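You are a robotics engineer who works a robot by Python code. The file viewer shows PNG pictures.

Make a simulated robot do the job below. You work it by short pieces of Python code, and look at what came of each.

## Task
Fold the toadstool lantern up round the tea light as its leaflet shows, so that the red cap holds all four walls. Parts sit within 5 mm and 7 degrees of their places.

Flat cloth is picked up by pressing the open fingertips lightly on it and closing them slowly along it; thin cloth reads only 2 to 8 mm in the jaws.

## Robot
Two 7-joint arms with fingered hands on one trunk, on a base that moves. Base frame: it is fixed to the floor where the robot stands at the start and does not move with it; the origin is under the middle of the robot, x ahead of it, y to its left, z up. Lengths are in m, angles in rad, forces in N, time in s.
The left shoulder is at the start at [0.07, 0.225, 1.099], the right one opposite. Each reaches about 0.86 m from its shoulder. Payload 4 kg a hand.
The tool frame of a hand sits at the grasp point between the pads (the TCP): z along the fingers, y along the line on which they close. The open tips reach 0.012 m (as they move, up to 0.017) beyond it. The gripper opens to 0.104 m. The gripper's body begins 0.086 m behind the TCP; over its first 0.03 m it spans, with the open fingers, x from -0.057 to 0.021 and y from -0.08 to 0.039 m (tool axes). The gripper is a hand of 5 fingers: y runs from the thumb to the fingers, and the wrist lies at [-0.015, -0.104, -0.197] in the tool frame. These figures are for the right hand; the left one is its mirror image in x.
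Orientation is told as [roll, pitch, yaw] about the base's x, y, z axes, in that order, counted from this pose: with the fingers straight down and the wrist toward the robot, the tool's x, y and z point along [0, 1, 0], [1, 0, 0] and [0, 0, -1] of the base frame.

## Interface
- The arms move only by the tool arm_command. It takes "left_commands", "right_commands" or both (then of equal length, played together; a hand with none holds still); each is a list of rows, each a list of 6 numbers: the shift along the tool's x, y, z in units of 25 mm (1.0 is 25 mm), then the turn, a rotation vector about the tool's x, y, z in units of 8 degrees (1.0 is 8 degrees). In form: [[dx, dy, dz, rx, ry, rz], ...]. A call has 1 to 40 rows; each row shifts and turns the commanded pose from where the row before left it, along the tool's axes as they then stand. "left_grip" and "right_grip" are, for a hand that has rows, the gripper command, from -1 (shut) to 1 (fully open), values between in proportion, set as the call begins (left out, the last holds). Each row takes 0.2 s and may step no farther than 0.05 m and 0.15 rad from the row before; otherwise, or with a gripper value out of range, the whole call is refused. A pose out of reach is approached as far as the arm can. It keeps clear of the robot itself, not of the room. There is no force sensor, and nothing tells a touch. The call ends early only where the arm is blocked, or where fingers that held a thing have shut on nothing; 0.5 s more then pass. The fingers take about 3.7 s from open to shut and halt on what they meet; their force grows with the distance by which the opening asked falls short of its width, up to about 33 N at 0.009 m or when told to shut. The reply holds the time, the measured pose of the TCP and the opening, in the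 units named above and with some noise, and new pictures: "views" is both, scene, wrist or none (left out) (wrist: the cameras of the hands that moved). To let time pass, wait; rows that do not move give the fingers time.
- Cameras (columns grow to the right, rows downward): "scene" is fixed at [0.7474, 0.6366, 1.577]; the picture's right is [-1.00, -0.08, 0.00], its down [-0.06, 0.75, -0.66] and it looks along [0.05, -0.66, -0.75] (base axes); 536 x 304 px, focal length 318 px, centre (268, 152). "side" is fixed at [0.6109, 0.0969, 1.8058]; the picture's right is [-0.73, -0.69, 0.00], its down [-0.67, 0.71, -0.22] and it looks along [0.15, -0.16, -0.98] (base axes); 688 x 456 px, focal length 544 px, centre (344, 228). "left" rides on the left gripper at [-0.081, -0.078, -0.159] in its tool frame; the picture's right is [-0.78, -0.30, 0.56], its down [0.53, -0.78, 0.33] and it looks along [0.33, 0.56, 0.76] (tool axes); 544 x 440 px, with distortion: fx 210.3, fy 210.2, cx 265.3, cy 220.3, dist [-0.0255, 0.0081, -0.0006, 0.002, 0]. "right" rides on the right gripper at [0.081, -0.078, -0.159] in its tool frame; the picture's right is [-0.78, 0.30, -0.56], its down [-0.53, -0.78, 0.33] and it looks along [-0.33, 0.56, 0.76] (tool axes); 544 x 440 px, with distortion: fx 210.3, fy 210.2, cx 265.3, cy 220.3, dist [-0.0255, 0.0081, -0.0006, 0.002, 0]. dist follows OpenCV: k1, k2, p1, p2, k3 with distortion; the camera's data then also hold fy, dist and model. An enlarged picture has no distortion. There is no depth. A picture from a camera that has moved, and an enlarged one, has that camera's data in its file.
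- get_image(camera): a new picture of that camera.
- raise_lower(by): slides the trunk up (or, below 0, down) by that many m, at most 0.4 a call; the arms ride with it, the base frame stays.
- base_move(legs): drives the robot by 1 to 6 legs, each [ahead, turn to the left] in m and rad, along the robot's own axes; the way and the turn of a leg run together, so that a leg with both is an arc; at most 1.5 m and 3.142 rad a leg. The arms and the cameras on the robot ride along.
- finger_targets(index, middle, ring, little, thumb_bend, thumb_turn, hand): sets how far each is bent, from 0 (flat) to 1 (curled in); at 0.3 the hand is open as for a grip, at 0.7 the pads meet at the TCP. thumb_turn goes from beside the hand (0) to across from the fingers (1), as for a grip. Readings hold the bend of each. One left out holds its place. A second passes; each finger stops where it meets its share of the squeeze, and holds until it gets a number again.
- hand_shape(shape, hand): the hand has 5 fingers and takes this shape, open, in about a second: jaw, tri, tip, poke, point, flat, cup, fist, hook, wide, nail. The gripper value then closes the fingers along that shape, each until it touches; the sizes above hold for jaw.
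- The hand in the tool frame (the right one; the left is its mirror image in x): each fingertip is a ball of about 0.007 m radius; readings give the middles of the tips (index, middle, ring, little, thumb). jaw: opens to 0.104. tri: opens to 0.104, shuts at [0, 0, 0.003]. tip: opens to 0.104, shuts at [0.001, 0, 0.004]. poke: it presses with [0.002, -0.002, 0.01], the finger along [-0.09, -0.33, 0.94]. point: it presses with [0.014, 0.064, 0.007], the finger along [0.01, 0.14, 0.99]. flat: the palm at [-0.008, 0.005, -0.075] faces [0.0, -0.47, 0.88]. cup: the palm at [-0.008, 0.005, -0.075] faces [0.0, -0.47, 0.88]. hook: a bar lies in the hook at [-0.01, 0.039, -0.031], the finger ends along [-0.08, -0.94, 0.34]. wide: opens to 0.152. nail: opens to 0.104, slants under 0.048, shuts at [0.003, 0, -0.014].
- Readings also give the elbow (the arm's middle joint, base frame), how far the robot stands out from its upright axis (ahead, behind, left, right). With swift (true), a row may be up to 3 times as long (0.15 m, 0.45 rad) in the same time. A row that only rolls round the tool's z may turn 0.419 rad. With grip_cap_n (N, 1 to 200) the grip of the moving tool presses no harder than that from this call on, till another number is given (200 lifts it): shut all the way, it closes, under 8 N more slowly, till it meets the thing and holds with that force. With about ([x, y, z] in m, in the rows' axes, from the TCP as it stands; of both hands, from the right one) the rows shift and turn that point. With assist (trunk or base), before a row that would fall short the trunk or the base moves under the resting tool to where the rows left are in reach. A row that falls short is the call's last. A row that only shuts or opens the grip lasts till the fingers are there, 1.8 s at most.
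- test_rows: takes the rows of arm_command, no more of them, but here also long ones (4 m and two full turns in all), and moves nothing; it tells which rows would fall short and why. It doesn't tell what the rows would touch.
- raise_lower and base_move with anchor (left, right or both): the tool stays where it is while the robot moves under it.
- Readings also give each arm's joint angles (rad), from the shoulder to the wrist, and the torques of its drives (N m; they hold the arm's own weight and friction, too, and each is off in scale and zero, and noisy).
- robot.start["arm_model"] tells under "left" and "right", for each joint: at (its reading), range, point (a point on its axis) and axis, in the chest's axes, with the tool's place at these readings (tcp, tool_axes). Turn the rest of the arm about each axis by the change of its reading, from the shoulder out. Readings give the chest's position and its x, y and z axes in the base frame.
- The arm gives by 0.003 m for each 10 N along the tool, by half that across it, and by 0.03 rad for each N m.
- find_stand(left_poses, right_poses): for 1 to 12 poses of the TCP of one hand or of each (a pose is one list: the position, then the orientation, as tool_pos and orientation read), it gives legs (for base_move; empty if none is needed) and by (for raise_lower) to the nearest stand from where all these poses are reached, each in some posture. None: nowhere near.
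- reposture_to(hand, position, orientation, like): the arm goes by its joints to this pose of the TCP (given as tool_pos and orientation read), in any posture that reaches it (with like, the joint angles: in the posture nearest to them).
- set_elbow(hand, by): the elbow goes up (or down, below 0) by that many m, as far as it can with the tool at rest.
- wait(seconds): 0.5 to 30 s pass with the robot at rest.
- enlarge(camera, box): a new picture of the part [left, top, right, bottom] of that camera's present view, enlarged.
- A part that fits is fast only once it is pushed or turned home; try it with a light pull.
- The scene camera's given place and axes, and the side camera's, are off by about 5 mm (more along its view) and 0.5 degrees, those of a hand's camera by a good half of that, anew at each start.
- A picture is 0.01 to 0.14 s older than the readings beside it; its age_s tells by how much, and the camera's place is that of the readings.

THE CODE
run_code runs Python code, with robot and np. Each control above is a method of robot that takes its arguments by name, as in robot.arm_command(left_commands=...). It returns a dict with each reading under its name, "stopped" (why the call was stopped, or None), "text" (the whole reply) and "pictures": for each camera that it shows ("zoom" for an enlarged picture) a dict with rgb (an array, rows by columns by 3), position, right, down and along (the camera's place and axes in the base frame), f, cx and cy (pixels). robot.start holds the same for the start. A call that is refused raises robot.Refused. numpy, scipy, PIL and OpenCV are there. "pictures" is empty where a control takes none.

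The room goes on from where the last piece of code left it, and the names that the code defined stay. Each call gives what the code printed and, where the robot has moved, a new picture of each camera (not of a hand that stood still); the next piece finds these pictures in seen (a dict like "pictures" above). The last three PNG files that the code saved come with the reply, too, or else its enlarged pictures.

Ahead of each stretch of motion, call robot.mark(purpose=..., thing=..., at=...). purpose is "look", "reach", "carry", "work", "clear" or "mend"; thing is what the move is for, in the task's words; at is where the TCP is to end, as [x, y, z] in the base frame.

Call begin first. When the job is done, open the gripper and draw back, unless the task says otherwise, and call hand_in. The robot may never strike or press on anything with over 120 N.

Request:
begin()

```text
The code runs in /workdir/runs/start0.
time: 0.0
left_tool_pos: [0.5477, 0.1732, 1.0243]
left_orientation: [0.001, 0.001, -0.001]
left_grip_width: 0.104
left_shape: jaw
left_bend: [0.3, 0.3, 0.3, 0.3, 0.3, 0.97]
left_fingertips: [[-0.0055, 0.0577, 0.0025], [0.0108, 0.0589, 0.004], [0.0275, 0.0605, 0.0001], [0.0424, 0.057, -0.0188], [0.0, -0.0584, 0.002]]
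left_joint angles: [1.162, 0.524, -0.6, 1.944, 0.782, -2.011, 0.782]
left_joint torques: [12.76, 0.86, 5.63, 1.53, -0.59, 0.27, -0.03]
left_elbow: [0.3435, 0.38, 0.998]
right_tool_pos: [0.4449, -0.245, 1.0355]
right_orientation: [0.0, -0.001, 0.001]
right_grip_width: 0.1037
right_shape: jaw
right_bend: [0.3, 0.3, 0.3, 0.3, 0.3, 0.97]
right_fingertips: [[0.0058, 0.0576, 0.0028], [-0.0108, 0.0584, 0.0037], [-0.0278, 0.0589, 0.0], [-0.0438, 0.0577, -0.019], [-0.0001, -0.0595, 0.0022]]
right_joint angles: [1.119, 0.901, -0.476, 2.279, 1.157, -2.009, 0.932]
right_joint torques: [11.75, 3.66, 5.52, -0.95, -0.61, 0.5, -0.04]
right_elbow: [0.2707, -0.4764, 1.0209]
trunk travel left (down, up): [-0.594, 0.346]
robot x, y, heading: [0.0033, -0.0007, 0.001]
stands out: [0.623, 0.27, 0.457, 0.557]
chest position: [0.0008, 0.0012, 1.0977]
chest axes: [[1.0, 0.0, -0.0002], [0.0, 1.0, 0.0], [0.0002, 0.0, 1.0]]
at 0 s; pictures: scene, right, left, side
```

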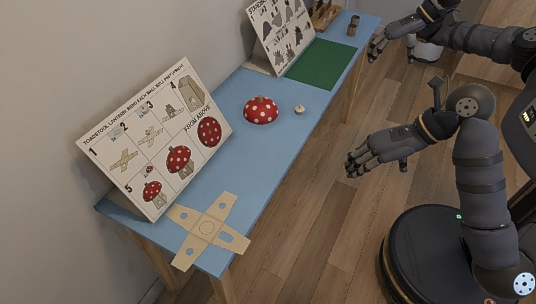

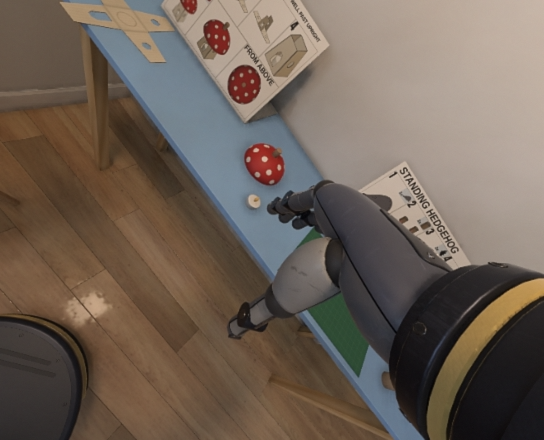

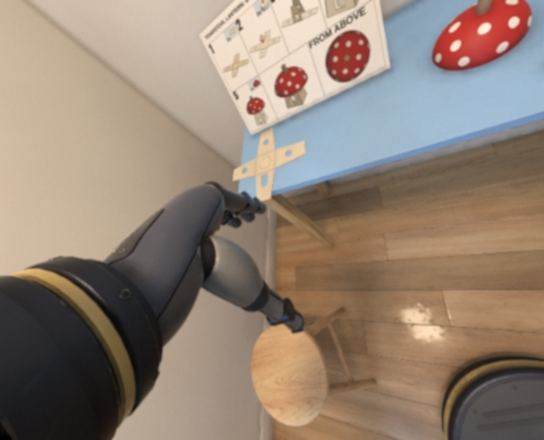

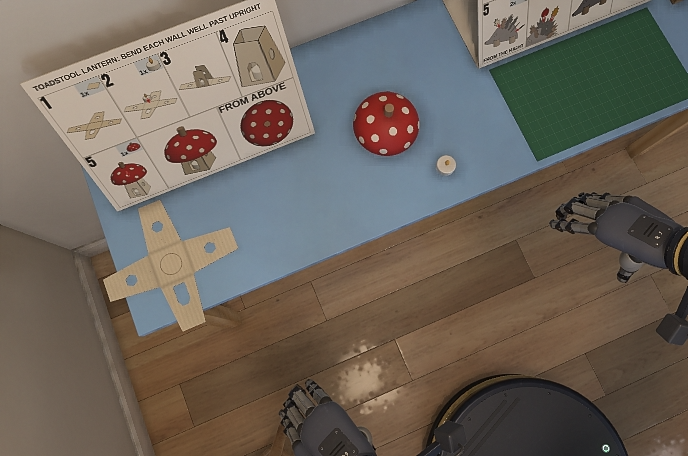

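```python
from PIL import Image
import numpy as np
def save(p,name,scale=1):
    im=Image.fromarray(np.asarray(p['rgb']).astype(np.uint8))
    if scale!=1: im=im.resize((int(im.width*scale),int(im.height*scale)),Image.LANCZOS)
    im.save(name)
r=robot.enlarge(camera='side',box=[20,0,170,130]); print(r['text']); save(r['pictures']['zoom'],'a.png')
r=robot.enlarge(camera='side',box=[150,0,320,140]); save(r['pictures']['zoom'],'b.png')
r=robot.enlarge(camera='side',box=[80,100,250,220]); save(r['pictures']['zoom'],'c.png')
print(r['pictures']['zoom'].keys(), r['pictures']['zoom']['rgb'].shape)
print(robot.start['arm_model'])
print(robot.start.keys())
```

```text
3.51 times; it has an f, cx and cy of its own
dict_keys(['position', 'right', 'down', 'along', 'f', 'cx', 'cy', 'age_s', 'rgb']) (456, 688, 3)
{'left': {'at': [1.16256, 0.52395, -0.60039, 1.94412, 0.78243, -2.0101, 0.78226], 'range': [[-1.15192, 2.96706], [-0.40143, 2.56563], [-2.56563, 2.56563], [0.03491, 2.51327], [-2.86234, 2.86234], [-2.00713, 2.00713], [-3.00197, 3.00197]], 'point': [[0.0698, 0.155, 0.0001], [0.0698, 0.225, 0.0001], [0.1485, 0.2746, -0.034], [0.3438, 0.3804, -0.1004], [0.3883, 0.3228, -0.0301], [0.4424, 0.1884, 0.123], [0.4756, 0.1884, 0.079]], 'axis': [[0.0, -1.0, 0.0], [0.3969, 0.0, 0.9179], [-0.7947, -0.5003, 0.3437], [0.1547, -0.7144, -0.6824], [-0.2567, 0.6379, -0.7261], [-0.5629, -0.7094, -0.4242], [-0.602, 0.0001, 0.7985]], 'slides': [False, False, False, False, False, False, False], 'tcp': [0.5469, 0.1734, -0.0743], 'tool_axes': [[0.0001, 1.0, -0.0001], [1.0, -0.0001, 0.0002], [0.0002, -0.0001, -1.0]]}, 'right': {'at': [1.11876, 0.90042, -0.477, 2.27992, 1.15646, -2.00905, 0.93166], 'range': [[-1.15192, 2.96706], [-0.40143, 2.56563], [-2.56563, 2.56563], [0.03491, 2.51327], [-2.86234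, 2.86234], [-2.00713, 2.00713], [-3.00197, 3.00197]], 'point': [[0.0698, -0.155, 0.0001], [0.0698, -0.225, 0.0001], [0.1251, -0.3025, -0.0268], [0.2685, -0.4779, -0.0766], [0.3037, -0.4139, -0.0065], [0.3408, -0.2607, 0.1335], [0.3739, -0.2607, 0.0896]], 'axis': [[0.0, -1.0, 0.0], [-0.4366, 0.0, -0.8996], [0.5589, -0.7836, -0.2712], [-0.4259, -0.5519, 0.717], [0.1761, 0.7267, 0.664], [0.641, -0.5966, 0.483], [0.6017, -0.0001, -0.7987]], 'slides': [False, False, False, False, False, False, False], 'tcp': [0.4452, -0.2458, -0.0637], 'tool_axes': [[0.0, 1.0, 0.0], [1.0, 0.0, -0.0001], [-0.0001, 0.0, -1.0]]}}
dict_keys(['stopped', 'text', 'time', 'left_tool_pos', 'left_orientation', 'left_grip_width', 'left_shape', 'left_bend', 'left_fingertips', 'left_joint angles', 'left_joint torques', 'left_elbow', 'right_tool_pos', 'right_orientation', 'right_grip_width', 'right_shape', 'right_bend', 'right_fingertips', 'right_joint angles', 'right_joint torques', 'right_elbow', 'trunk travel left (down, up)', 'robot x, y, heading', 'stands out', 'chest position', 'chest axes', 'pictures', 'arm_model'])
at 0 s; pictures: a.png, b.png, c.png
```

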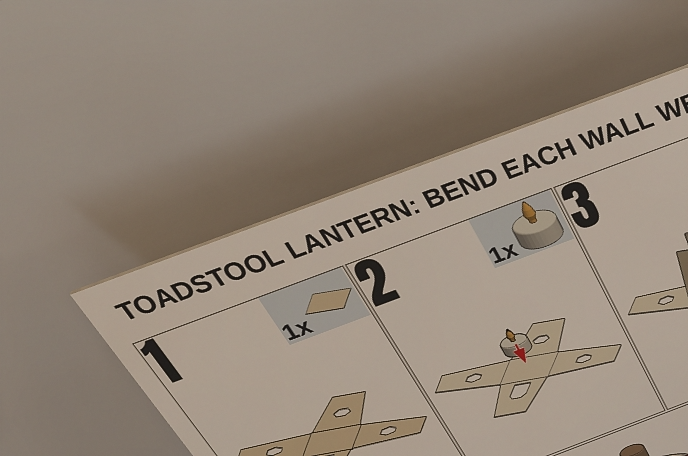

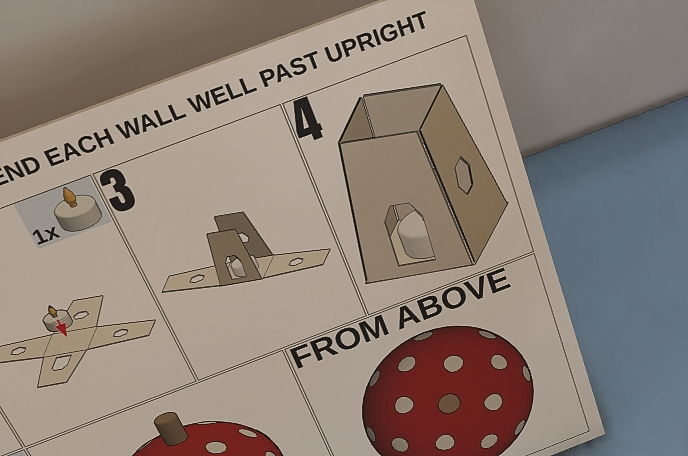

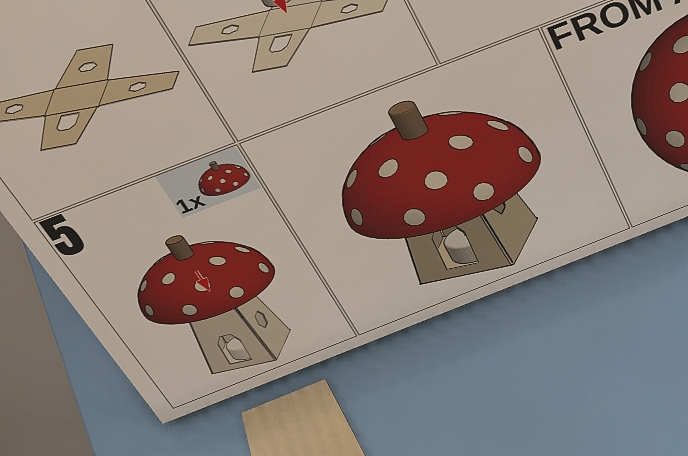

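```python
Z={}
def zoom(cam,box,name,scale=1):
    r=robot.enlarge(camera=cam,box=box); p=r['pictures']['zoom']; Z[name]=p; save(p,name+'.png',scale); return p
zoom('side',[70,190,280,340],'s_flat')
zoom('side',[330,80,480,190],'s_cap')
zoom('scene',[140,180,290,280],'c_flat',1.5)
for k in Z: print(k,{a:b for a,b in Z[k].items() if a!='rgb'},Z[k]['rgb'].shape)
```

```text
s_flat {'position': array([0.6109, 0.0969, 1.8058]), 'right': array([-0.7264, -0.6873,  0.    ]), 'down': array([-0.6707,  0.7089, -0.2179]), 'along': array([ 0.1498, -0.1583, -0.976 ]), 'f': 1654.7, 'cx': 857.8, 'cy': 115.5, 'age_s': 0.049} (456, 688, 3)
s_cap {'position': array([0.6109, 0.0969, 1.8058]), 'right': array([-0.7264, -0.6873,  0.    ]), 'down': array([-0.6707,  0.7089, -0.2179]), 'along': array([ 0.1498, -0.1583, -0.976 ]), 'f': 2256.4, 'cx': 91.1, 'cy': 613.5, 'age_s': 0.049} (456, 688, 3)
c_flat {'position': array([0.7474, 0.6366, 1.577 ]), 'right': array([-0.9971, -0.0759,  0.    ]), 'down': array([-0.0568,  0.7463, -0.6632]), 'along': array([ 0.0503, -0.6613, -0.7484]), 'f': 965.5, 'cx': 429.1, 'cy': -85.1, 'age_s': 0.041} (304, 536, 3)
at 0 s; pictures: s_flat.png, s_cap.png, c_flat.png
```

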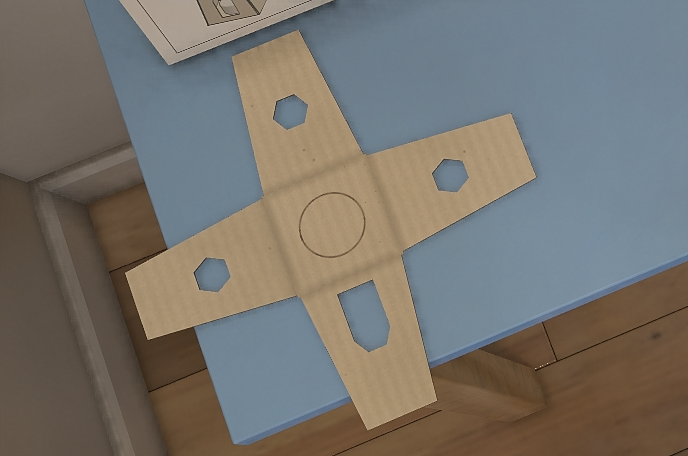

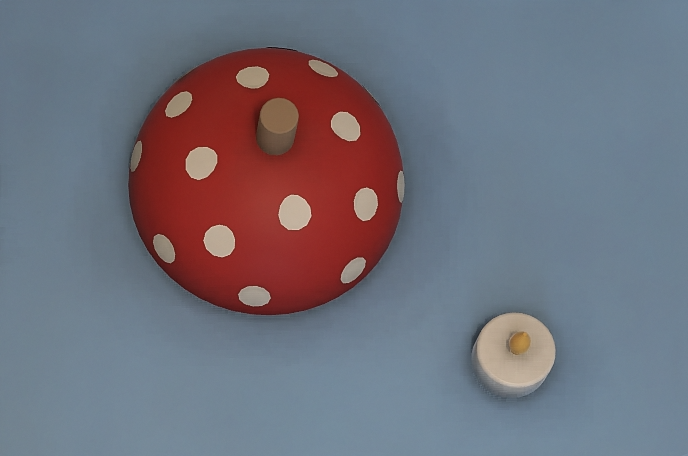

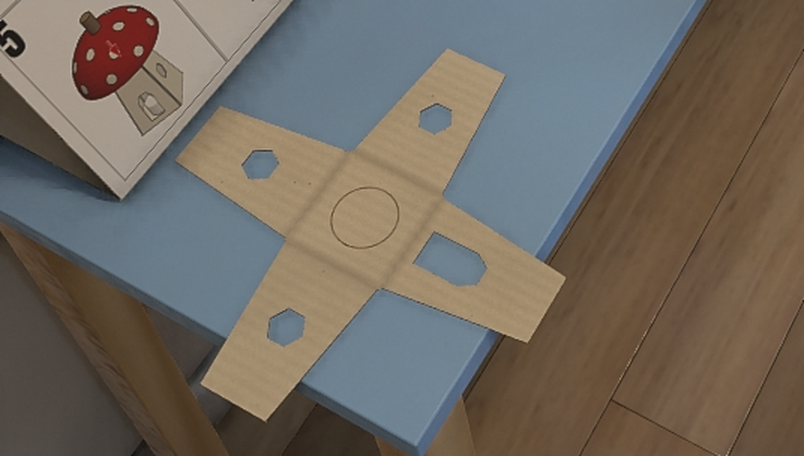

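```python
def ray(p,u,v):
    d=np.array(p['along'])+np.array(p['right'])*(u-p['cx'])/p['f']+np.array(p['down'])*(v-p['cy'])/p.get('fy',p['f'])
    return np.array(p['position']),d/np.linalg.norm(d)
def tri(obs):
    A=np.zeros((3,3));b=np.zeros(3);R=[ray(*o) for o in obs]
    for o,d in R:
        M=np.eye(3)-np.outer(d,d);A+=M;b+=M@o
    x=np.linalg.solve(A,b)
    return x,[float(np.linalg.norm(np.cross(x-o,d))) for o,d in R]
def onz(p,u,v,z):
    o,d=ray(p,u,v);return o+d*(z-o[2])/d[2]
def proj(p,x):
    d=np.array(x)-np.array(p['position']);zz=d@p['along']
    return np.array([p['cx']+p['f']*(d@p['right'])/zz,p['cy']+p.get('fy',p['f'])*(d@p['down'])/zz])
np.set_printoptions(precision=4,suppress=True,linewidth=160)
S=Z['s_flat'];C=Z['c_flat']
pairs={'back1':((232,57),(176,160)),'back2':((299,31),(220,106)),'right1':((511,114),(448,48)),'right2':((536,177),(505,75)),
'door1':((437,401),(565,278)),'door2':((368,430),(527,343)),'left1':((148,339),(266,420)),'left2':((125,273),(201,384)),
'b_bl':((263,197),(285,239)),'b_br':((364,154),(354,150)),'b_fr':((402,252),(443,195)),'b_fl':((300,296),(380,289))}
for k,(a,b) in pairs.items():
    x,e=tri([(S,*a),(C,b[0]/1.5,b[1]/1.5)]);print(k,x,np.round(e,4))
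x,e=tri([(S,234,443),(C,416/1.5,449/1.5)]);print('table corner',x,e)
zoom('scene',[235,85,315,135],'c_cap',1.5)
zoom('right',[220,130,310,220],'r_cap',1.5)
zoom('left',[220,110,320,210],'l_flat',1.5)
```

```text
back1 [1.0897 0.18   0.7577] [0.0058 0.0058]
back2 [1.0717 0.1381 0.7576] [0.0052 0.0052]
right1 [0.9291 0.0818 0.7596] [0.006 0.006]
right2 [0.8878 0.0997 0.7583] [0.0063 0.0063]
door1 [0.8311 0.2415 0.757 ] [0.0061 0.0061]
door2 [0.8493 0.2835 0.7561] [0.0064 0.0064]
left1 [0.9914 0.3398 0.7559] [0.0064 0.0064]
left2 [1.0339 0.3221 0.7555] [0.0061 0.0061]
b_bl [1.0067 0.2288 0.7565] [0.0057 0.0057]
b_br [0.9775 0.1651 0.7602] [0.0071 0.0071]
b_fr [0.9146 0.192  0.7584] [0.0065 0.0065]
b_fl [0.9424 0.256  0.7547] [0.0063 0.0063]
table corner [0.9049 0.3473 0.7506] [0.00700077785546566, 0.0070007778554652764]
at 0 s; pictures: c_cap.png, r_cap.png, l_flat.png
```

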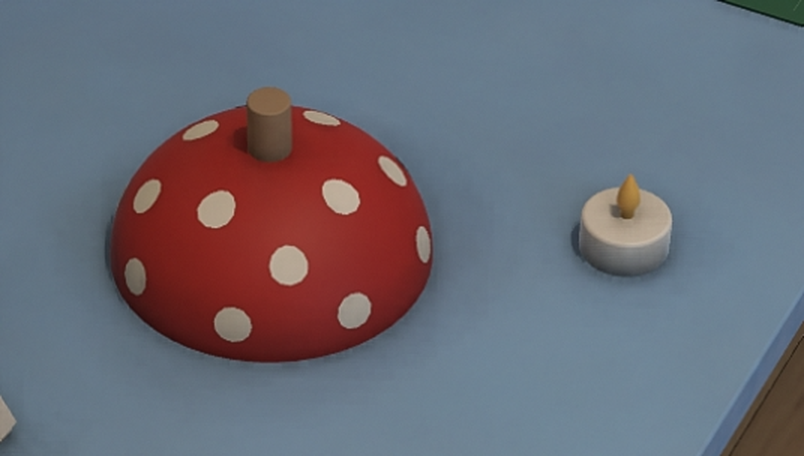

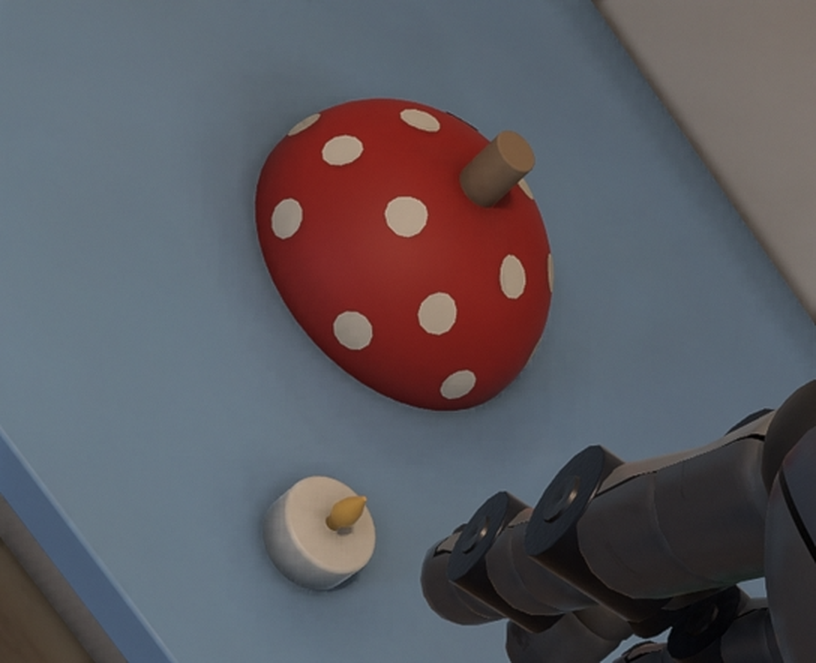

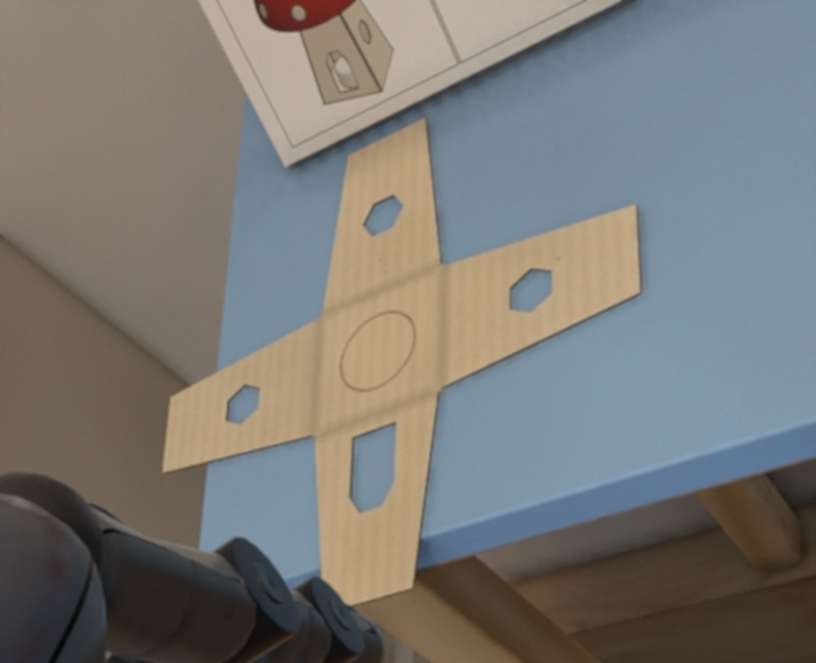

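```python
P0=robot.start['pictures']
for uv in [(75,255),(110,355),(150,455),(105,248)]:
    print(uv,onz(P0['side'],*uv,0))
for uv in [(138,336),(688,125),(400,229),(85,185),(420,0),(295,50),(118,211),(314,134)]:
    print(uv,onz(P0['side'],*uv,0.755))
print(tri([(P0['side'],21,83),(P0['scene'],75,139)]),tri([(P0['side'],118,211),(P0['scene'],154,222)]),tri([(P0['side'],314,134),(P0['scene'],232,133)]))
zoom('scene',[195,220,260,260],'c_door',2)
zoom('side',[225,15,300,95],'s_l4',1.5)
zoom('side',[215,80,315,160],'s_above',1.5)
```

```text
(75, 255) [1.4811 0.4932 0.    ]
(110, 355) [1.1483 0.629  0.    ]
(150, 455) [0.8292 0.744  0.    ]
(105, 248) [1.4259 0.408  0.    ]
(138, 336) [0.9116 0.3469 0.755 ]
(688, 125) [ 0.4059 -0.7201  0.755 ]
(400, 229) [ 0.6904 -0.1482  0.755 ]
(85, 185) [1.212  0.2205 0.755 ]
(420, 0) [ 1.002  -0.5578  0.755 ]
(295, 50) [ 1.1156 -0.2843  0.755 ]
(118, 211) [1.123  0.2107 0.755 ]
(314, 134) [ 0.9532 -0.175   0.755 ]
(array([1.2479, 0.1478, 1.0323]), [0.0023343784630711446, 0.0023343784630714868]) (array([1.1117, 0.2095, 0.7663]), [0.005242496460431387, 0.005242496460431784]) (array([ 0.9465, -0.1735,  0.7564]), [0.005973989627597133, 0.005973989627597284])
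at 0 s; pictures: c_door.png, s_l4.png, s_above.png
```

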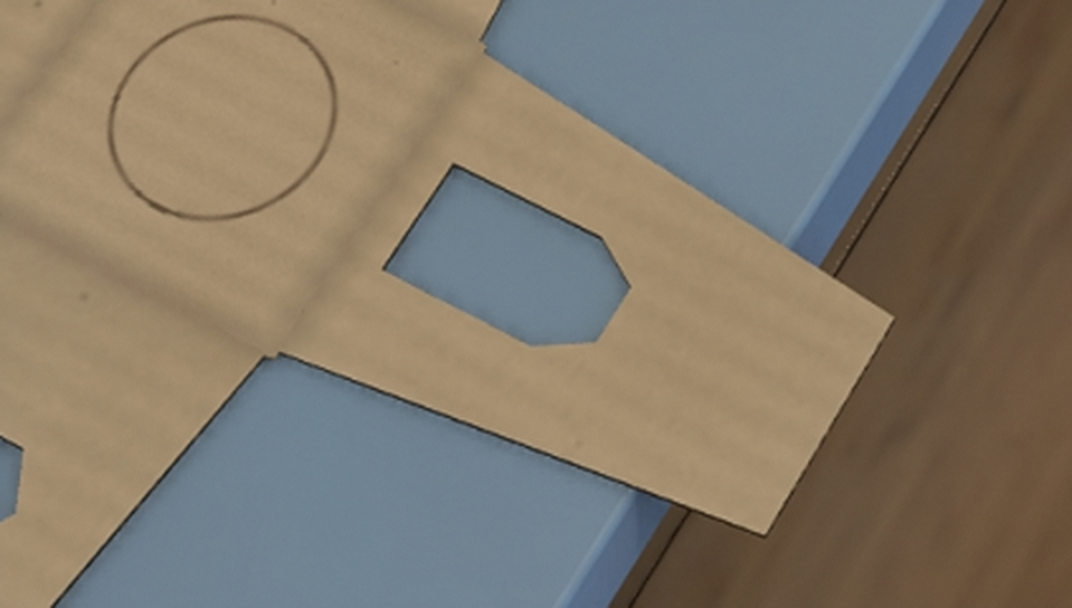

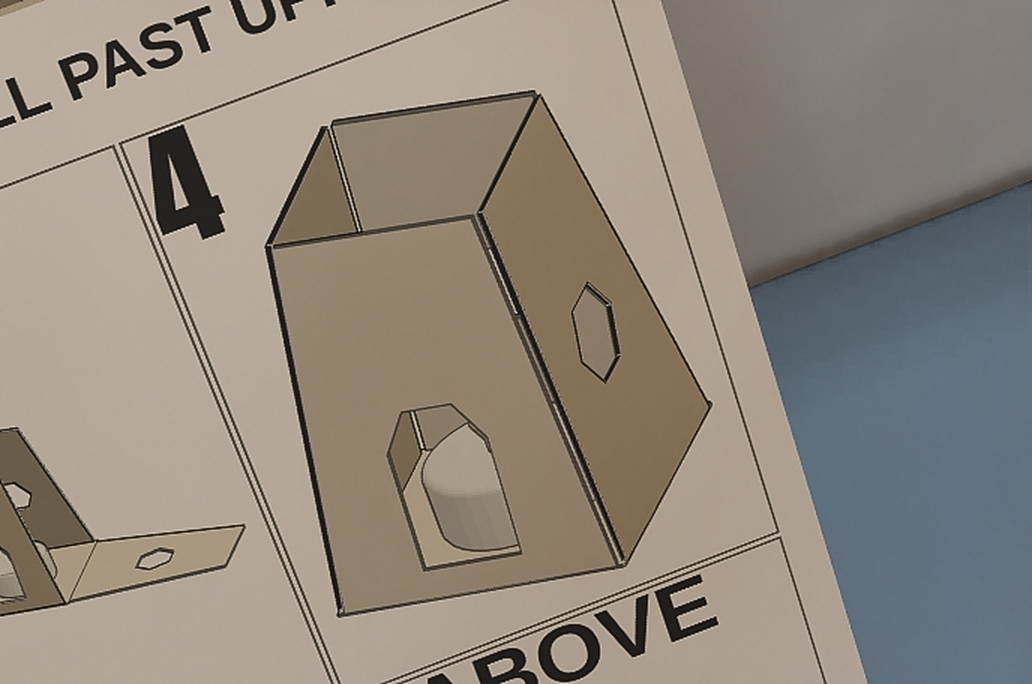

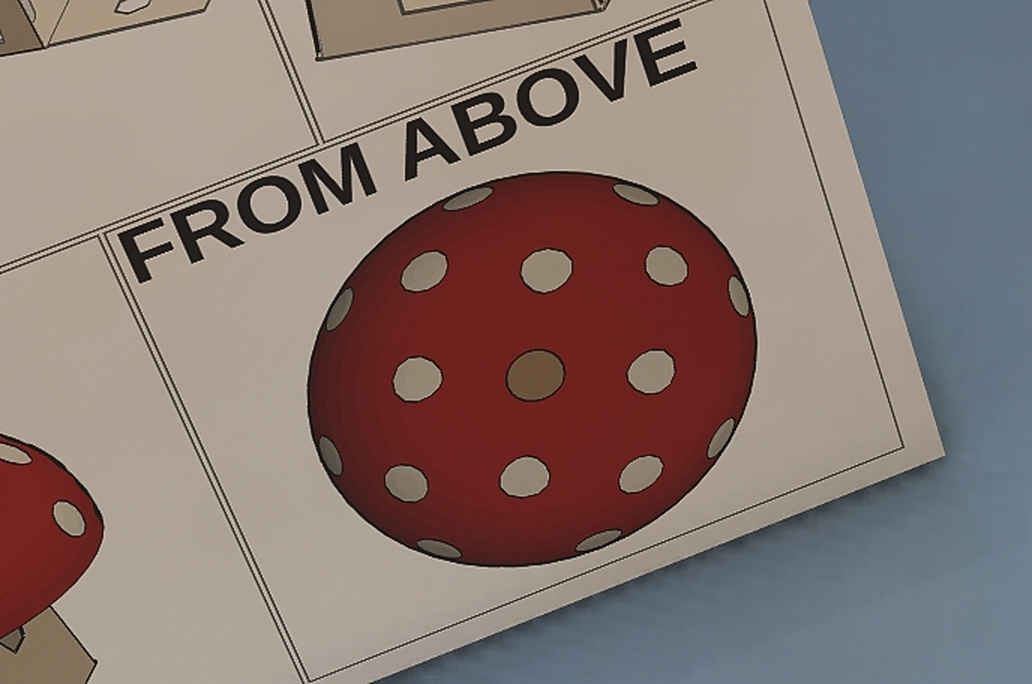

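```python
zoom('scene',[335,125,425,190],'c_hand',2)
zoom('side',[540,180,688,290],'s_hand',1.5)
zoom('right',[200,170,380,350],'r_hand',2)
```

```text
at 0 s; pictures: c_hand.png, s_hand.png, r_hand.png
```

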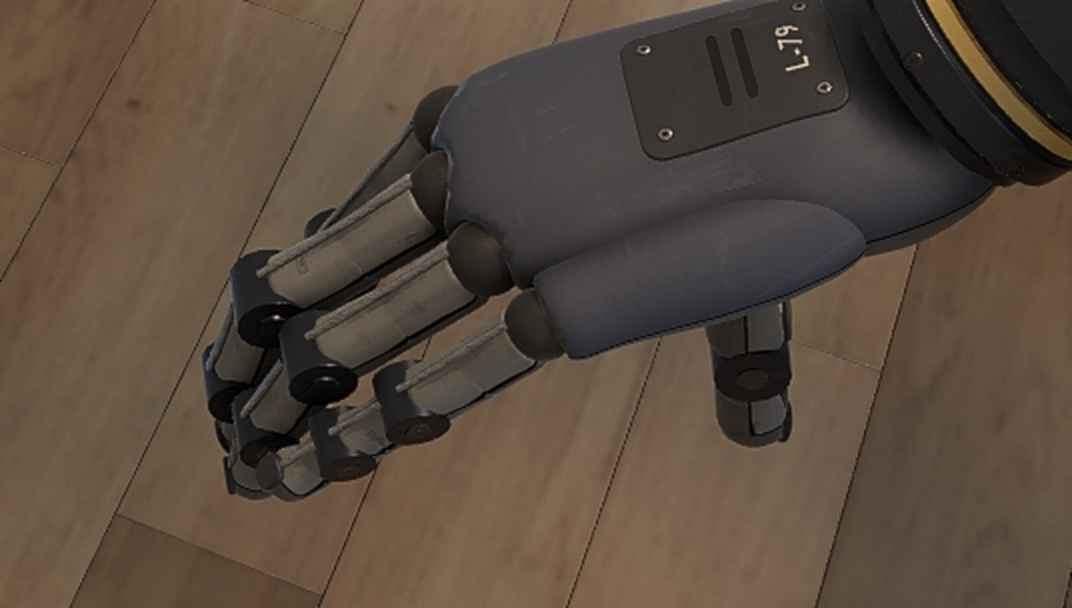

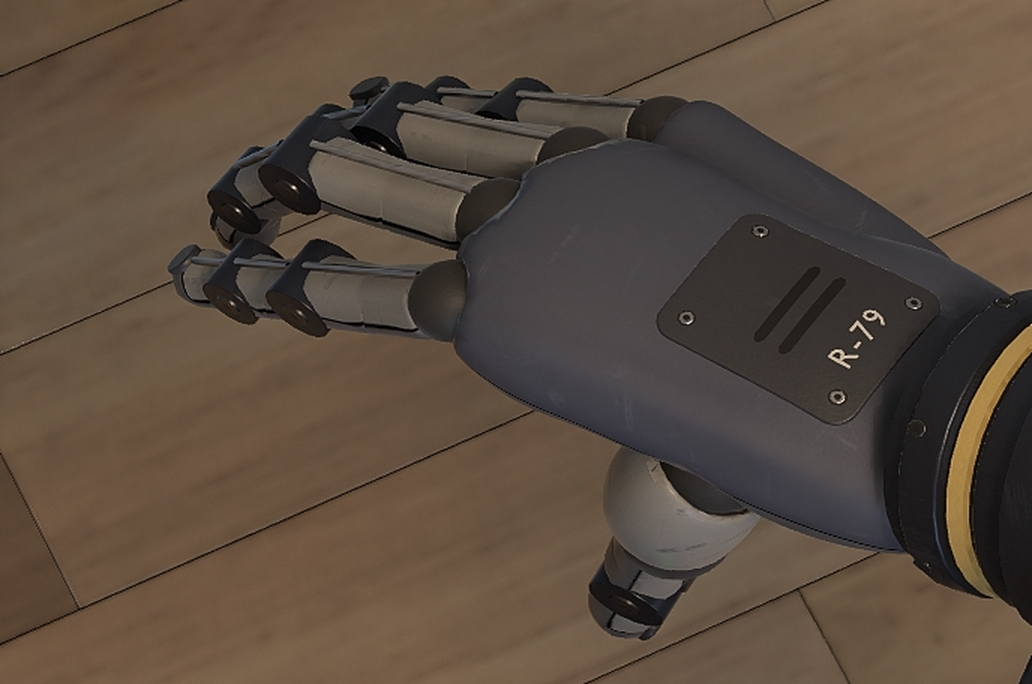

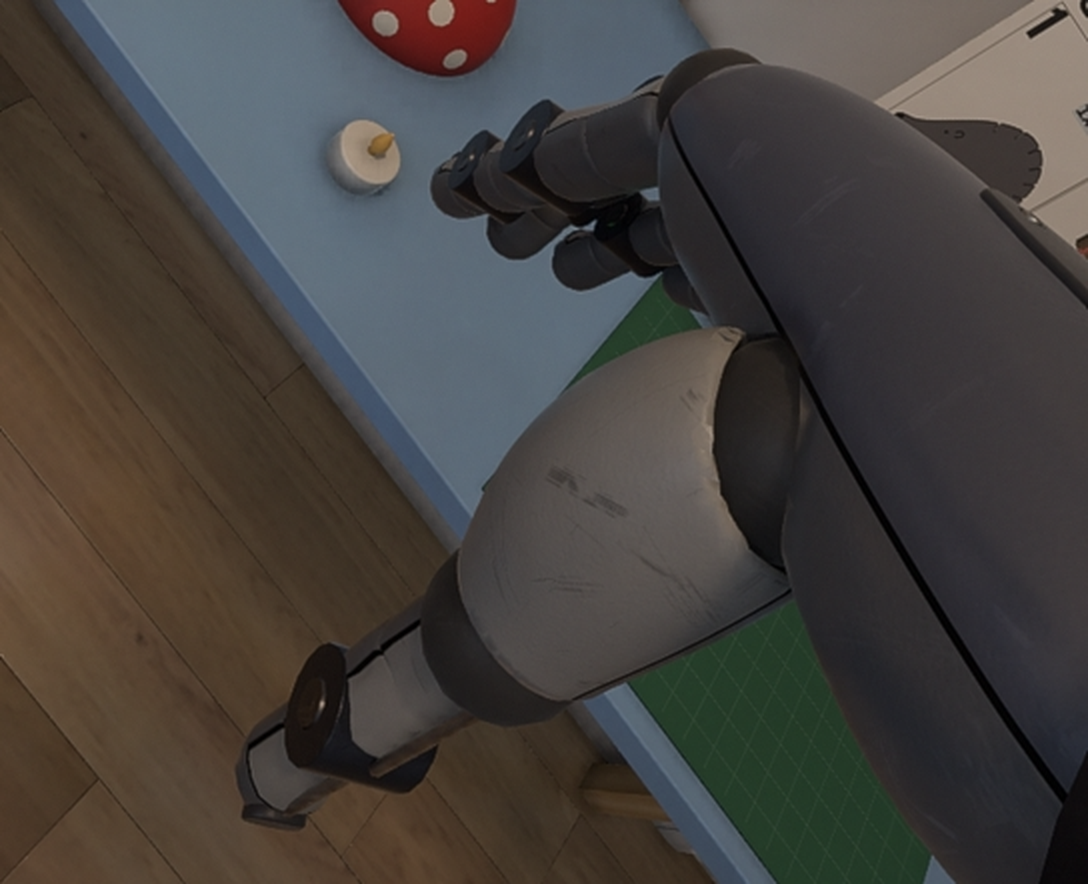

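```python
zoom('right',[55,0,175,80],'r_flat',2)
zoom('left',[420,0,544,90],'l_cap',2)
zoom('left',[230,280,400,440],'l_stool',1.5)
```

```text
at 0 s; pictures: r_flat.png, l_cap.png, l_stool.png
```

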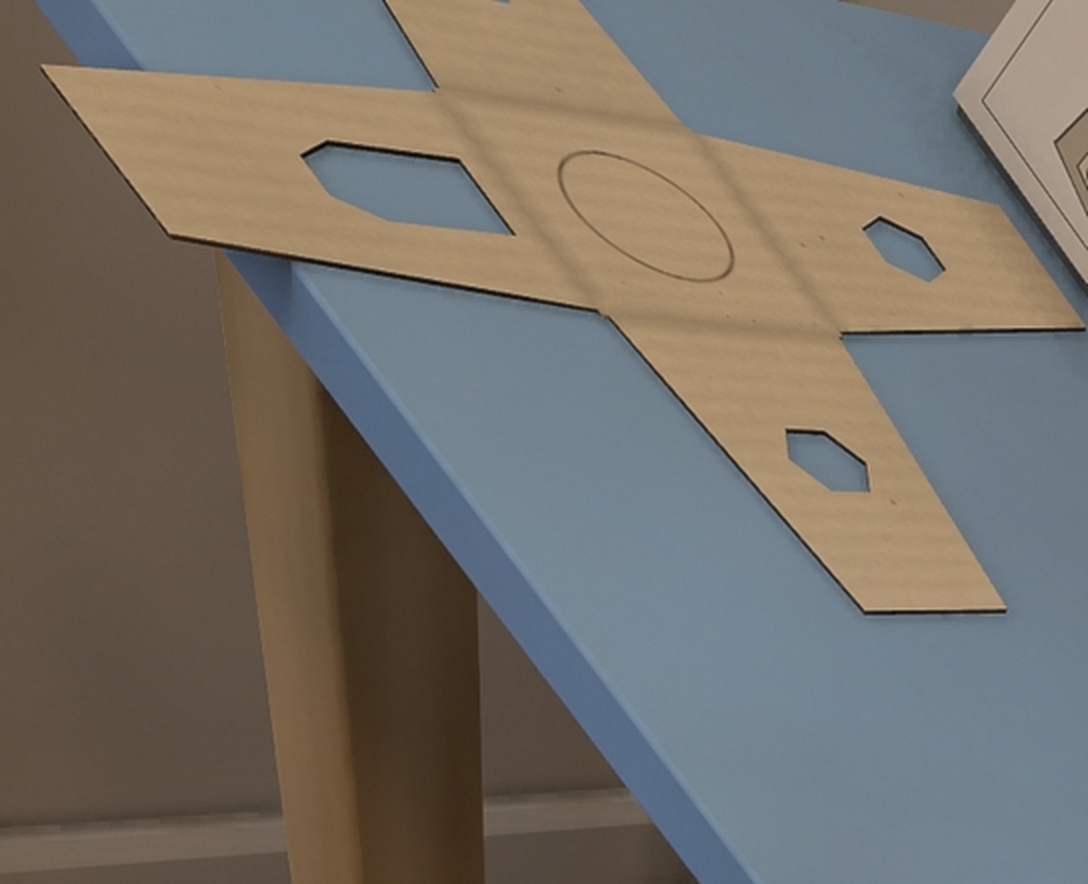

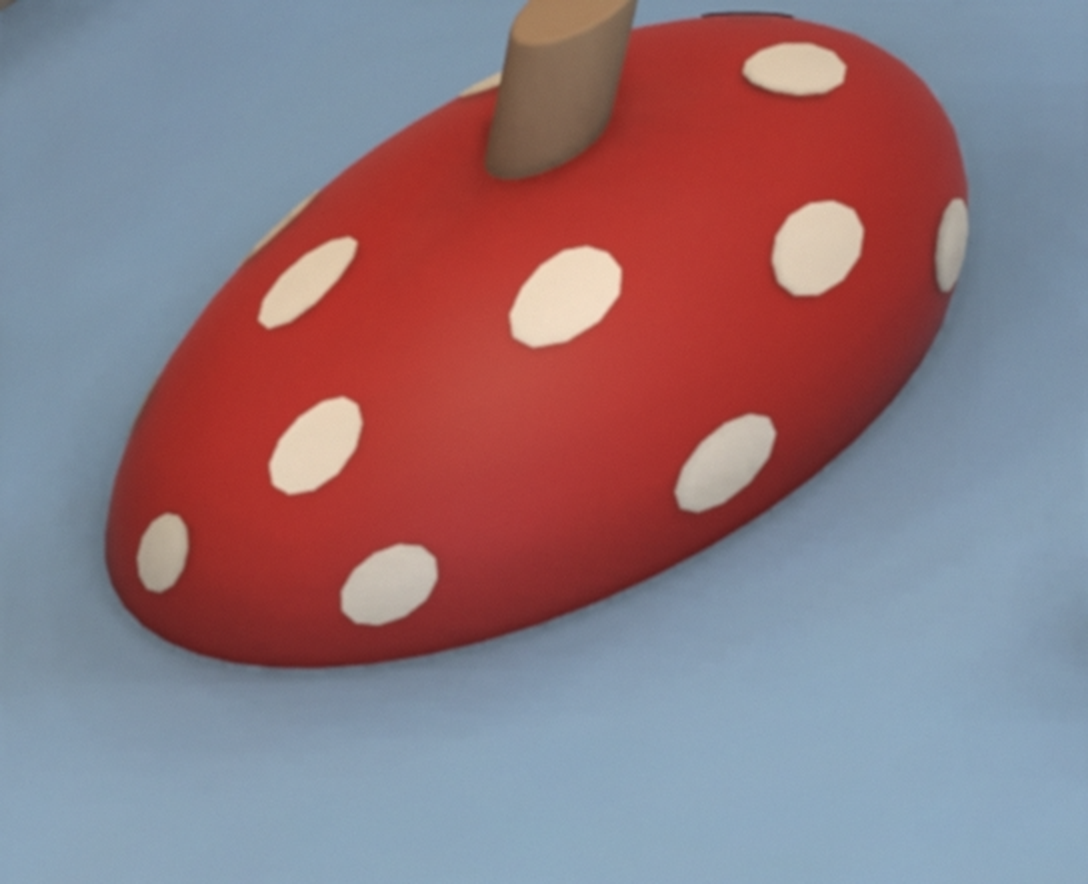

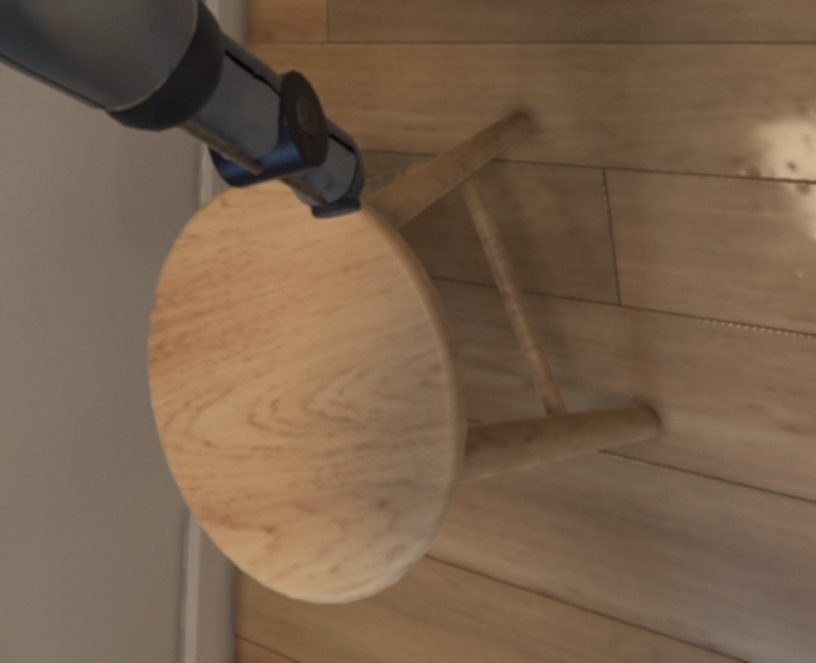

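```python
from scipy.spatial.transform import Rotation as Rot
from scipy.optimize import least_squares
CAM={'s':'side','c':'scene','l':'left','r':'right'}
for k in Z: Z[k]['cam']=CAM[k[0]]
for k in P0: P0[k]['cam']=k
def O(name,u,v,s=1): return (Z[name],u/s,v/s)
obs={}
for k,(a,b) in pairs.items(): obs[k]=[O('s_flat',*a),O('c_flat',*b,1.5)]
for k,uv in {'back1':(349,156),'back2':(425,118),'right1':(636,205),'right2':(639,293),'door1':(413,587),'left1':(163,472),'left2':(171,397)}.items(): obs[k].append(O('l_flat',*uv,1.5))
for k,uv in {'back1':(1000,206),'back2':(1084,326),'right1':(1006,608),'right2':(864,610),'door1':(171,235),'door2':(41,65)}.items(): obs[k].append(O('r_flat',*uv,2))
for k in ['b_bl','b_br','b_fr','b_fl']: obs.pop(k)
obs['knob']=[O('s_cap',279,115),O('c_cap',269,101,1.5),O('r_cap',516,152,1.5)]
obs['flame']=[O('s_cap',525,333),O('c_cap',631,175,1.5),O('r_cap',366,498,1.5)]
obs['spF']=[O('s_cap',295,212),O('c_cap',341,197,1.5),O('r_cap',406,216,1.5),O('l_cap',566,297,2)]
obs['spFL']=[O('s_cap',219.5,240.5),O('c_cap',289,265,1.5),O('r_cap',342,150,1.5),O('l_cap',315,445,2)]
obs['spL']=[O('s_cap',201,162.5),O('c_cap',216,209,1.5),O('r_cap',420,120,1.5),O('l_cap',308,282,2)]
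obs['spO1']=[O('s_cap',254.5,295.5),O('c_cap',354,310,1.5),O('r_cap',287,218,1.5),O('l_cap',389,584,2)]
obs['spO2']=[O('s_cap',353,270),O('c_cap',423,244,1.5),O('r_cap',353,330,1.5),O('l_cap',725,463,2)]
obs['leafTL']=[(P0['side'],21,83),(P0['scene'],75,139)]
obs['leafBL']=[O('s_flat',169,65),O('c_flat',121,199,1.5),O('l_flat',286,166,1.5),O('r_flat',954,94,2)]
cams=['side','scene','left','right']
corr={c:np.zeros(6) for c in cams}
def fix(p,c=None):
    c=corr[p['cam']] if c is None else c
    A=np.array([p['right'],p['down'],p['along']]).T
    B=A@Rot.from_rotvec(c[3:]).as_matrix()
    q=dict(p);q['position']=np.array(p['position'])+A@c[:3];q['right'],q['down'],q['along']=B.T
    return q
known=[] # (pic,u,v,X,sigma_m)
flatkeys=['back1','back2','right1','right2','door1','door2','left1','left2']
def bundle():
    keys=list(obs)
    x0=np.concatenate([corr[c] for c in cams]+[tri([(fix(p),u,v) for p,u,v in obs[k]])[0] for k in keys])
    def res(x):
        cc={c:x[6*i:6*i+6] for i,c in enumerate(cams)};X=x[24:].reshape(-1,3);r=[]
        for c in cams:
            s=1 if c in('side','scene') else 0.55
            r+=list(cc[c]/(s*np.array([.004,.004,.007,.007,.007,.007])))
        for k,Xk in zip(keys,X):
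            for p,u,v in obs[k]:
                sg=np.hypot(1,p['f']*(0.001 if p['cam'] in('left','right') else 0.0002))
                r+=list((proj(fix(p,cc[p['cam']]),Xk)-[u,v])/sg)
        for p,u,v,Xk,sg in known:
            q=fix(p,cc[p['cam']]);d=(np.array(Xk)-q['position'])@q['along']
            r+=list((proj(q,Xk)-[u,v])*d/p['f']/sg)
        zs=np.array([X[keys.index(k)][2] for k in flatkeys]);r+=list((zs-zs.mean())/0.0005)
        return np.array(r)
    s=least_squares(res,x0,x_scale=0.001)
    for i,c in enumerate(cams): corr[c]=s.x[6*i:6*i+6]
    cov=np.linalg.inv(s.jac.T@s.jac)
    print('chi2',2*s.cost,'n',len(s.fun)-len(x0),'sd first pt',np.sqrt(np.diag(cov))[24:27])
    return dict(zip(keys,s.x[24:].reshape(-1,3)))
PT=bundle()
for c in cams: print(c,corr[c])
for k in PT: print(k,PT[k])
ctr=np.mean([PT[k] for k in flatkeys],0)
a=(PT['back1']+PT['back2']-PT['door1']-PT['door2'])/2;b=(PT['left1']+PT['left2']-PT['right1']-PT['right2'])/2
print(ctr,np.linalg.norm(a),np.linalg.norm(b),np.degrees(np.arctan2(a[1],a[0])),np.degrees(np.arctan2(b[1],b[0]))-90)
for uv in [(525,120),(652,420)]: print('stool foot',onz(fix(Z['l_stool']),uv[0]/1.5,uv[1]/1.5,0))
```

```text
chi2 17.200304406075166 n 79 sd first pt [0.0048 0.0026 0.0039]
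side [-0.0001  0.0021  0.0023 -0.0038  0.0008 -0.0007]
scene [-0.0046  0.0004  0.0062 -0.0016 -0.0035  0.0003]
left [-0.0012 -0.0003 -0.005  -0.0003 -0.0003 -0.0011]
right [-0.0005  0.0012  0.0018  0.0007  0.0019 -0.0013]
back1 [1.0901 0.1829 0.7567]
back2 [1.0719 0.1412 0.7567]
right1 [0.9307 0.0844 0.7568]
right2 [0.889  0.1026 0.7566]
door1 [0.8323 0.2436 0.7566]
door2 [0.8502 0.2858 0.7569]
left1 [0.9915 0.342  0.7568]
left2 [1.0336 0.3245 0.7568]
knob [ 0.8545 -0.2879  0.8338]
flame [ 0.7062 -0.3022  0.793 ]
spF [ 0.824  -0.2691  0.8017]
spFL [ 0.8425 -0.2376  0.7915]
spL [ 0.8733 -0.2572  0.802 ]
spO1 [ 0.8159 -0.2353  0.7708]
spO2 [ 0.7902 -0.2781  0.7705]
leafTL [1.2467 0.1511 1.03  ]
leafBL [1.1143 0.2145 0.7605]
[0.9612 0.2134 0.7567] 0.2607452380205589 0.2607885652638667 -23.174514790590507 -23.20120389025189
stool foot [0.5884 0.3798 0.    ]
stool foot [0.2811 0.4011 0.    ]
at 0 s; pictures: none, as the robot has not moved
```

```python
R0=np.array([[0,1,0],[1,0,0],[0,0,-1.]]).T
def Rof(rpy): return Rot.from_euler('xyz',rpy).as_matrix()@R0
def rpyof(R): return Rot.from_matrix(R@R0.T).as_euler('xyz')
def RR(yaw,up=0,roll=0): return Rof(np.radians([roll,-up,yaw]))
AM=robot.start['arm_model']
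def fk(h,q):
    m=AM[h];R=np.eye(3);t=np.zeros(3);pts=[]
    for i in range(7):
        p=np.array(m['point'][i]);a=np.array(m['axis'][i]);pts.append(R@p+t)
        Ri=Rot.from_rotvec(a/np.linalg.norm(a)*(q[i]-m['at'][i])).as_matrix()
        t=t+R@(p-Ri@p);R=R@Ri
    return R@np.array(m['tcp'])+t,R@np.array(m['tool_axes']).T,np.array(pts)
def ik(h,p,R,stand,q0=None):
    x,y,hd,z=stand;Rc=Rot.from_euler('z',hd).as_matrix();pc=Rc.T@(np.array(p)-[x,y,z]);Rt=Rc.T@R
    rg=np.array(AM[h]['range']);mid=np.array([0.6,0.6,-0.3,1.4,0,0,0])
    def f(q):
        a,B,_=fk(h,q);return np.r_[(a-pc)*100,Rot.from_matrix(Rt.T@B).as_rotvec()*20,(q-mid)*0.1]
    q0=np.clip(AM[h]['at'] if q0 is None else q0,rg[:,0]+.02,rg[:,1]-.02)
    s=least_squares(f,q0,bounds=(rg[:,0],rg[:,1]))
    return s.x,np.linalg.norm(s.fun[:6]),Rc@fk(h,s.x)[2][3]+[x,y,z]
def dirb(a): return np.array([np.cos(np.radians(a)),np.sin(np.radians(a)),0])
TH=-23.2;ZT=0.7555;ez=np.array([0,0,1.])
tipL=np.array([-0.02,0.105,-0.025]);tipR=tipL*[-1,1,1]
def viaTip(t,R,off): return np.array(t)-R@off,R
LP={'f1a':viaTip(ctr+.12*dirb(TH+180)-.009*ez,RR(TH,20),tipL),'f1b':viaTip(ctr+.07*ez,RR(TH,15),tipL),
'f2a':viaTip(ctr+.12*dirb(TH+100)-.009*ez,RR(-55,20),tipL),'f4a':viaTip(ctr+.135*dirb(TH+120)-.009*ez,RR(-75,20),tipL),'f4b':viaTip(ctr+.07*ez,RR(-75,15),tipL),
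'left90':viaTip(ctr+.12*dirb(TH+90)-.009*ez,RR(-85,20),tipL),'left90b':viaTip(ctr+.07*ez,RR(-105,15),tipL)}
RP={'light0':([.706,-.302,.77],RR(0)),'light40':([.706,-.302,.77],RR(40)),'place':(ctr+.015*ez,RR(50)),'hold':viaTip(ctr+.055*dirb(TH-90)+.007*ez,RR(55,-15),tipR),
'pinchA':(ctr+.03*dirb(TH+180)+.087*ez,RR(TH)),'pinchB':(ctr+.03*dirb(TH+290)+.087*ez,RR(TH+110)),'pinchC':(ctr+.03*dirb(TH+330)+.087*ez,RR(TH+150)),'cap':([.8545,-.288,.825],RR(30)),'capover':(ctr+.19*ez,RR(30))}
for st in [(.45,.04,.175,1.1),(.45,.04,.175,1.2),(.42,.03,.14,1.17)]:
    print(st)
    for h,D in (('left',LP),('right',RP)):
        for k,(p,R) in D.items():
            q,e,el=ik(h,p,R,st);print('  ',k,np.round(q,2),round(e,2),np.round(el,2))
for z in (0.1,0.2): print('base front',onz(fix(P0['scene']),378,270,z),onz(fix(P0['side']),440,410,z))
for z in (.45,.6): print('seat',[onz(fix(Z['l_stool']),u/1.5,v/1.5,z) for u,v in [(465,420),(148,360),(330,603),(430,280)]])
```

```text
(0.45, 0.04, 0.175, 1.1)
   f1a [-0.47  1.01 -0.3   2.21  0.33 -0.35  0.37] 0.0 [0.37 0.53 0.93]
   f1b [ 0.23  0.87 -0.59  2.22  0.58 -0.91  0.36] 0.0 [0.5  0.53 0.89]
   f2a [ 0.39  0.51 -0.04  1.2   1.45 -1.35 -1.37] 0.0 [0.58 0.45 0.84]
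   f4a [ 0.64  0.45  0.03  0.81  1.31 -1.74 -1.75] 0.0 [0.65 0.45 0.87]
   f4b [ 0.59  0.51 -0.33  1.4   1.48 -1.52 -1.17] 0.0 [0.63 0.46 0.87]
   left90 [ 1.09  0.3   0.22  0.13  0.81 -1.64 -2.11] 2.29 [0.74 0.42 0.97]
   left90b [ 1.03  0.15 -0.14  0.58  1.05 -1.97 -1.86] 0.0 [0.76 0.37 0.95]
   light0 [ 1.23  2.33 -2.23  2.51  0.11 -0.34  1.18] 2.46 [ 0.4  -0.45  1.16]
   light40 [ 0.69  2.18 -1.8   2.43  0.55  0.06  0.44] 0.0 [ 0.49 -0.47  1.23]
   place [ 0.63  0.   -0.76  1.61  0.36 -1.41  0.17] 0.0 [ 0.76 -0.12  0.84]
   hold [ 0.63  0.4  -0.83  1.98  0.71 -1.66  0.24] 0.0 [ 0.77 -0.25  0.86]
   pinchA [ 1.25 -0.13 -1.41  1.45  0.61 -2.01  1.92] 0.0 [ 0.85 -0.05  1.  ]
   pinchB [ 0.91  0.17 -0.8   1.56  1.06 -1.45 -0.37] 0.0 [ 0.83 -0.17  0.91]
   pinchC [ 1.02 -0.08 -0.58  1.05  1.15 -1.8  -1.24] 0.0 [ 0.83 -0.08  0.94]
   cap [ 0.2   2.09 -0.91  2.32  0.95 -0.12  0.69] 0.0 [ 0.59 -0.46  1.25]
   capover [ 0.86 -0.27 -0.58  1.7   0.09 -1.92  0.38] 0.0 [ 0.79 -0.03  0.91]
(0.45, 0.04, 0.175, 1.2)
   f1a [-0.35  0.86 -0.5   1.88  0.28 -0.15  0.28] 0.0 [0.38 0.5  0.98]
   f1b [ 0.1   0.77 -0.64  2.    0.45 -0.67  0.27] 0.0 [0.48 0.5  0.96]
   f2a [ 0.46  0.35  0.1   0.8   1.3  -1.34 -1.72] 0.0 [0.61 0.41 0.93]
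   f4a [ 0.87  0.37  0.34  0.13  0.85 -1.55 -2.22] 0.84 [0.7  0.44 1.02]
   f4b [ 0.51  0.4  -0.28  1.18  1.38 -1.46 -1.43] 0.0 [0.62 0.42 0.94]
   left90 [ 0.95  0.28  0.15  0.13  0.91 -1.44 -2.22] 5.3 [0.73 0.41 1.03]
   left90b [ 1.1   0.09  0.13  0.13  0.67 -1.71 -2.19] 1.08 [0.77 0.36 1.07]
   light0 [-0.06  1.7  -1.45  2.37 -0.72 -0.95  2.27] 0.0 [ 0.62 -0.49  1.22]
   light40 [ 1.31  2.   -2.44  2.21  0.33 -0.04  0.48] 0.0 [ 0.49 -0.49  1.22]
   place [ 0.5  -0.01 -0.76  1.43  0.28 -1.15  0.09] 0.0 [ 0.72 -0.12  0.92]
   hold [ 0.45  0.37 -0.84  1.81  0.55 -1.44  0.11] 0.0 [ 0.72 -0.25  0.92]
   pinchA [ 0.49 -0.4  -0.77  1.33 -0.58 -1.81  1.25] 0.0 [ 0.68 -0.    0.94]
   pinchB [ 0.75  0.17 -0.83  1.45  0.97 -1.29 -0.52] 0.0 [ 0.79 -0.17  0.97]
   pinchC [ 0.89 -0.11 -0.57  0.91  1.02 -1.67 -1.43] 0.0 [ 0.81 -0.08  1.01]
   cap [ 0.37  1.76 -1.21  2.18  0.43 -0.23  0.95] 0.0 [ 0.61 -0.49  1.24]
   capover [ 0.63 -0.22 -0.63  1.69 -0.   -1.71  0.35] 0.0 [ 0.74 -0.05  0.95]
(0.42, 0.03, 0.14, 1.17)
   f1a [-0.32  0.92 -0.46  1.94  0.33 -0.2   0.33] 0.0 [0.37 0.51 0.97]
   f1b [ 0.18  0.82 -0.62  2.    0.55 -0.71  0.28] 0.0 [0.48 0.5  0.94]
   f2a [ 0.53  0.39  0.12  0.78  1.29 -1.37 -1.67] 0.0 [0.61 0.41 0.92]
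   f4a [ 0.92  0.41  0.33  0.13  0.86 -1.57 -2.17] 1.15 [0.69 0.43 1.  ]
   f4b [ 0.59  0.41 -0.23  1.13  1.37 -1.52 -1.41] 0.0 [0.62 0.41 0.93]
   left90 [ 1.    0.32  0.15  0.13  0.91 -1.46 -2.18] 5.76 [0.71 0.41 1.02]
   left90b [ 1.16  0.14  0.12  0.13  0.7  -1.73 -2.16] 1.84 [0.75 0.35 1.06]
   light0 [ 0.16  1.75 -1.45  2.45 -0.48 -0.86  2.07] 0.0 [ 0.56 -0.51  1.21]
   light40 [ 1.    1.89 -2.05  2.27  0.22 -0.1   0.75] 0.01 [ 0.49 -0.51  1.21]
   place [ 0.61 -0.09 -0.74  1.31  0.33 -1.18  0.04] 0.0 [ 0.71 -0.11  0.91]
   hold [ 0.56  0.29 -0.83  1.72  0.6  -1.49  0.07] 0.0 [ 0.71 -0.24  0.91]
   pinchA [ 0.7  -0.4  -0.85  1.2  -0.37 -1.83  1.32] 0.0 [ 0.7  -0.01  0.95]
   pinchB [ 0.83  0.04 -0.76  1.3   0.96 -1.36 -0.6 ] 0.0 [ 0.77 -0.15  0.96]
   pinchC [ 1.06 -0.27 -0.36  0.59  0.84 -1.69 -1.58] 0.0 [ 0.79 -0.05  1.03]
   cap [ 0.19  1.72 -0.84  2.16  0.92 -0.35  0.54] 0.0 [ 0.57 -0.51  1.2 ]
   capover [ 0.77 -0.27 -0.61  1.54  0.05 -1.69  0.34] 0.0 [ 0.73 -0.05  0.95]
base front [0.2904 0.0287 0.1   ] [0.2753 0.0325 0.1   ]
base front [0.3218 0.0697 0.2   ] [0.2949 0.0364 0.2   ]
seat [array([0.3796, 0.4099, 0.45  ]), array([0.4855, 0.6814, 0.45  ]), array([0.3025, 0.5644, 0.45  ]), array([0.4667, 0.3951, 0.45  ])]
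seat [array([0.3973, 0.3452, 0.6   ]), array([0.4816, 0.5614, 0.6   ]), array([0.3359, 0.4683, 0.6   ]), array([0.4666, 0.3334, 0.6   ])]
at 0 s; pictures: none, as the robot has not moved
```

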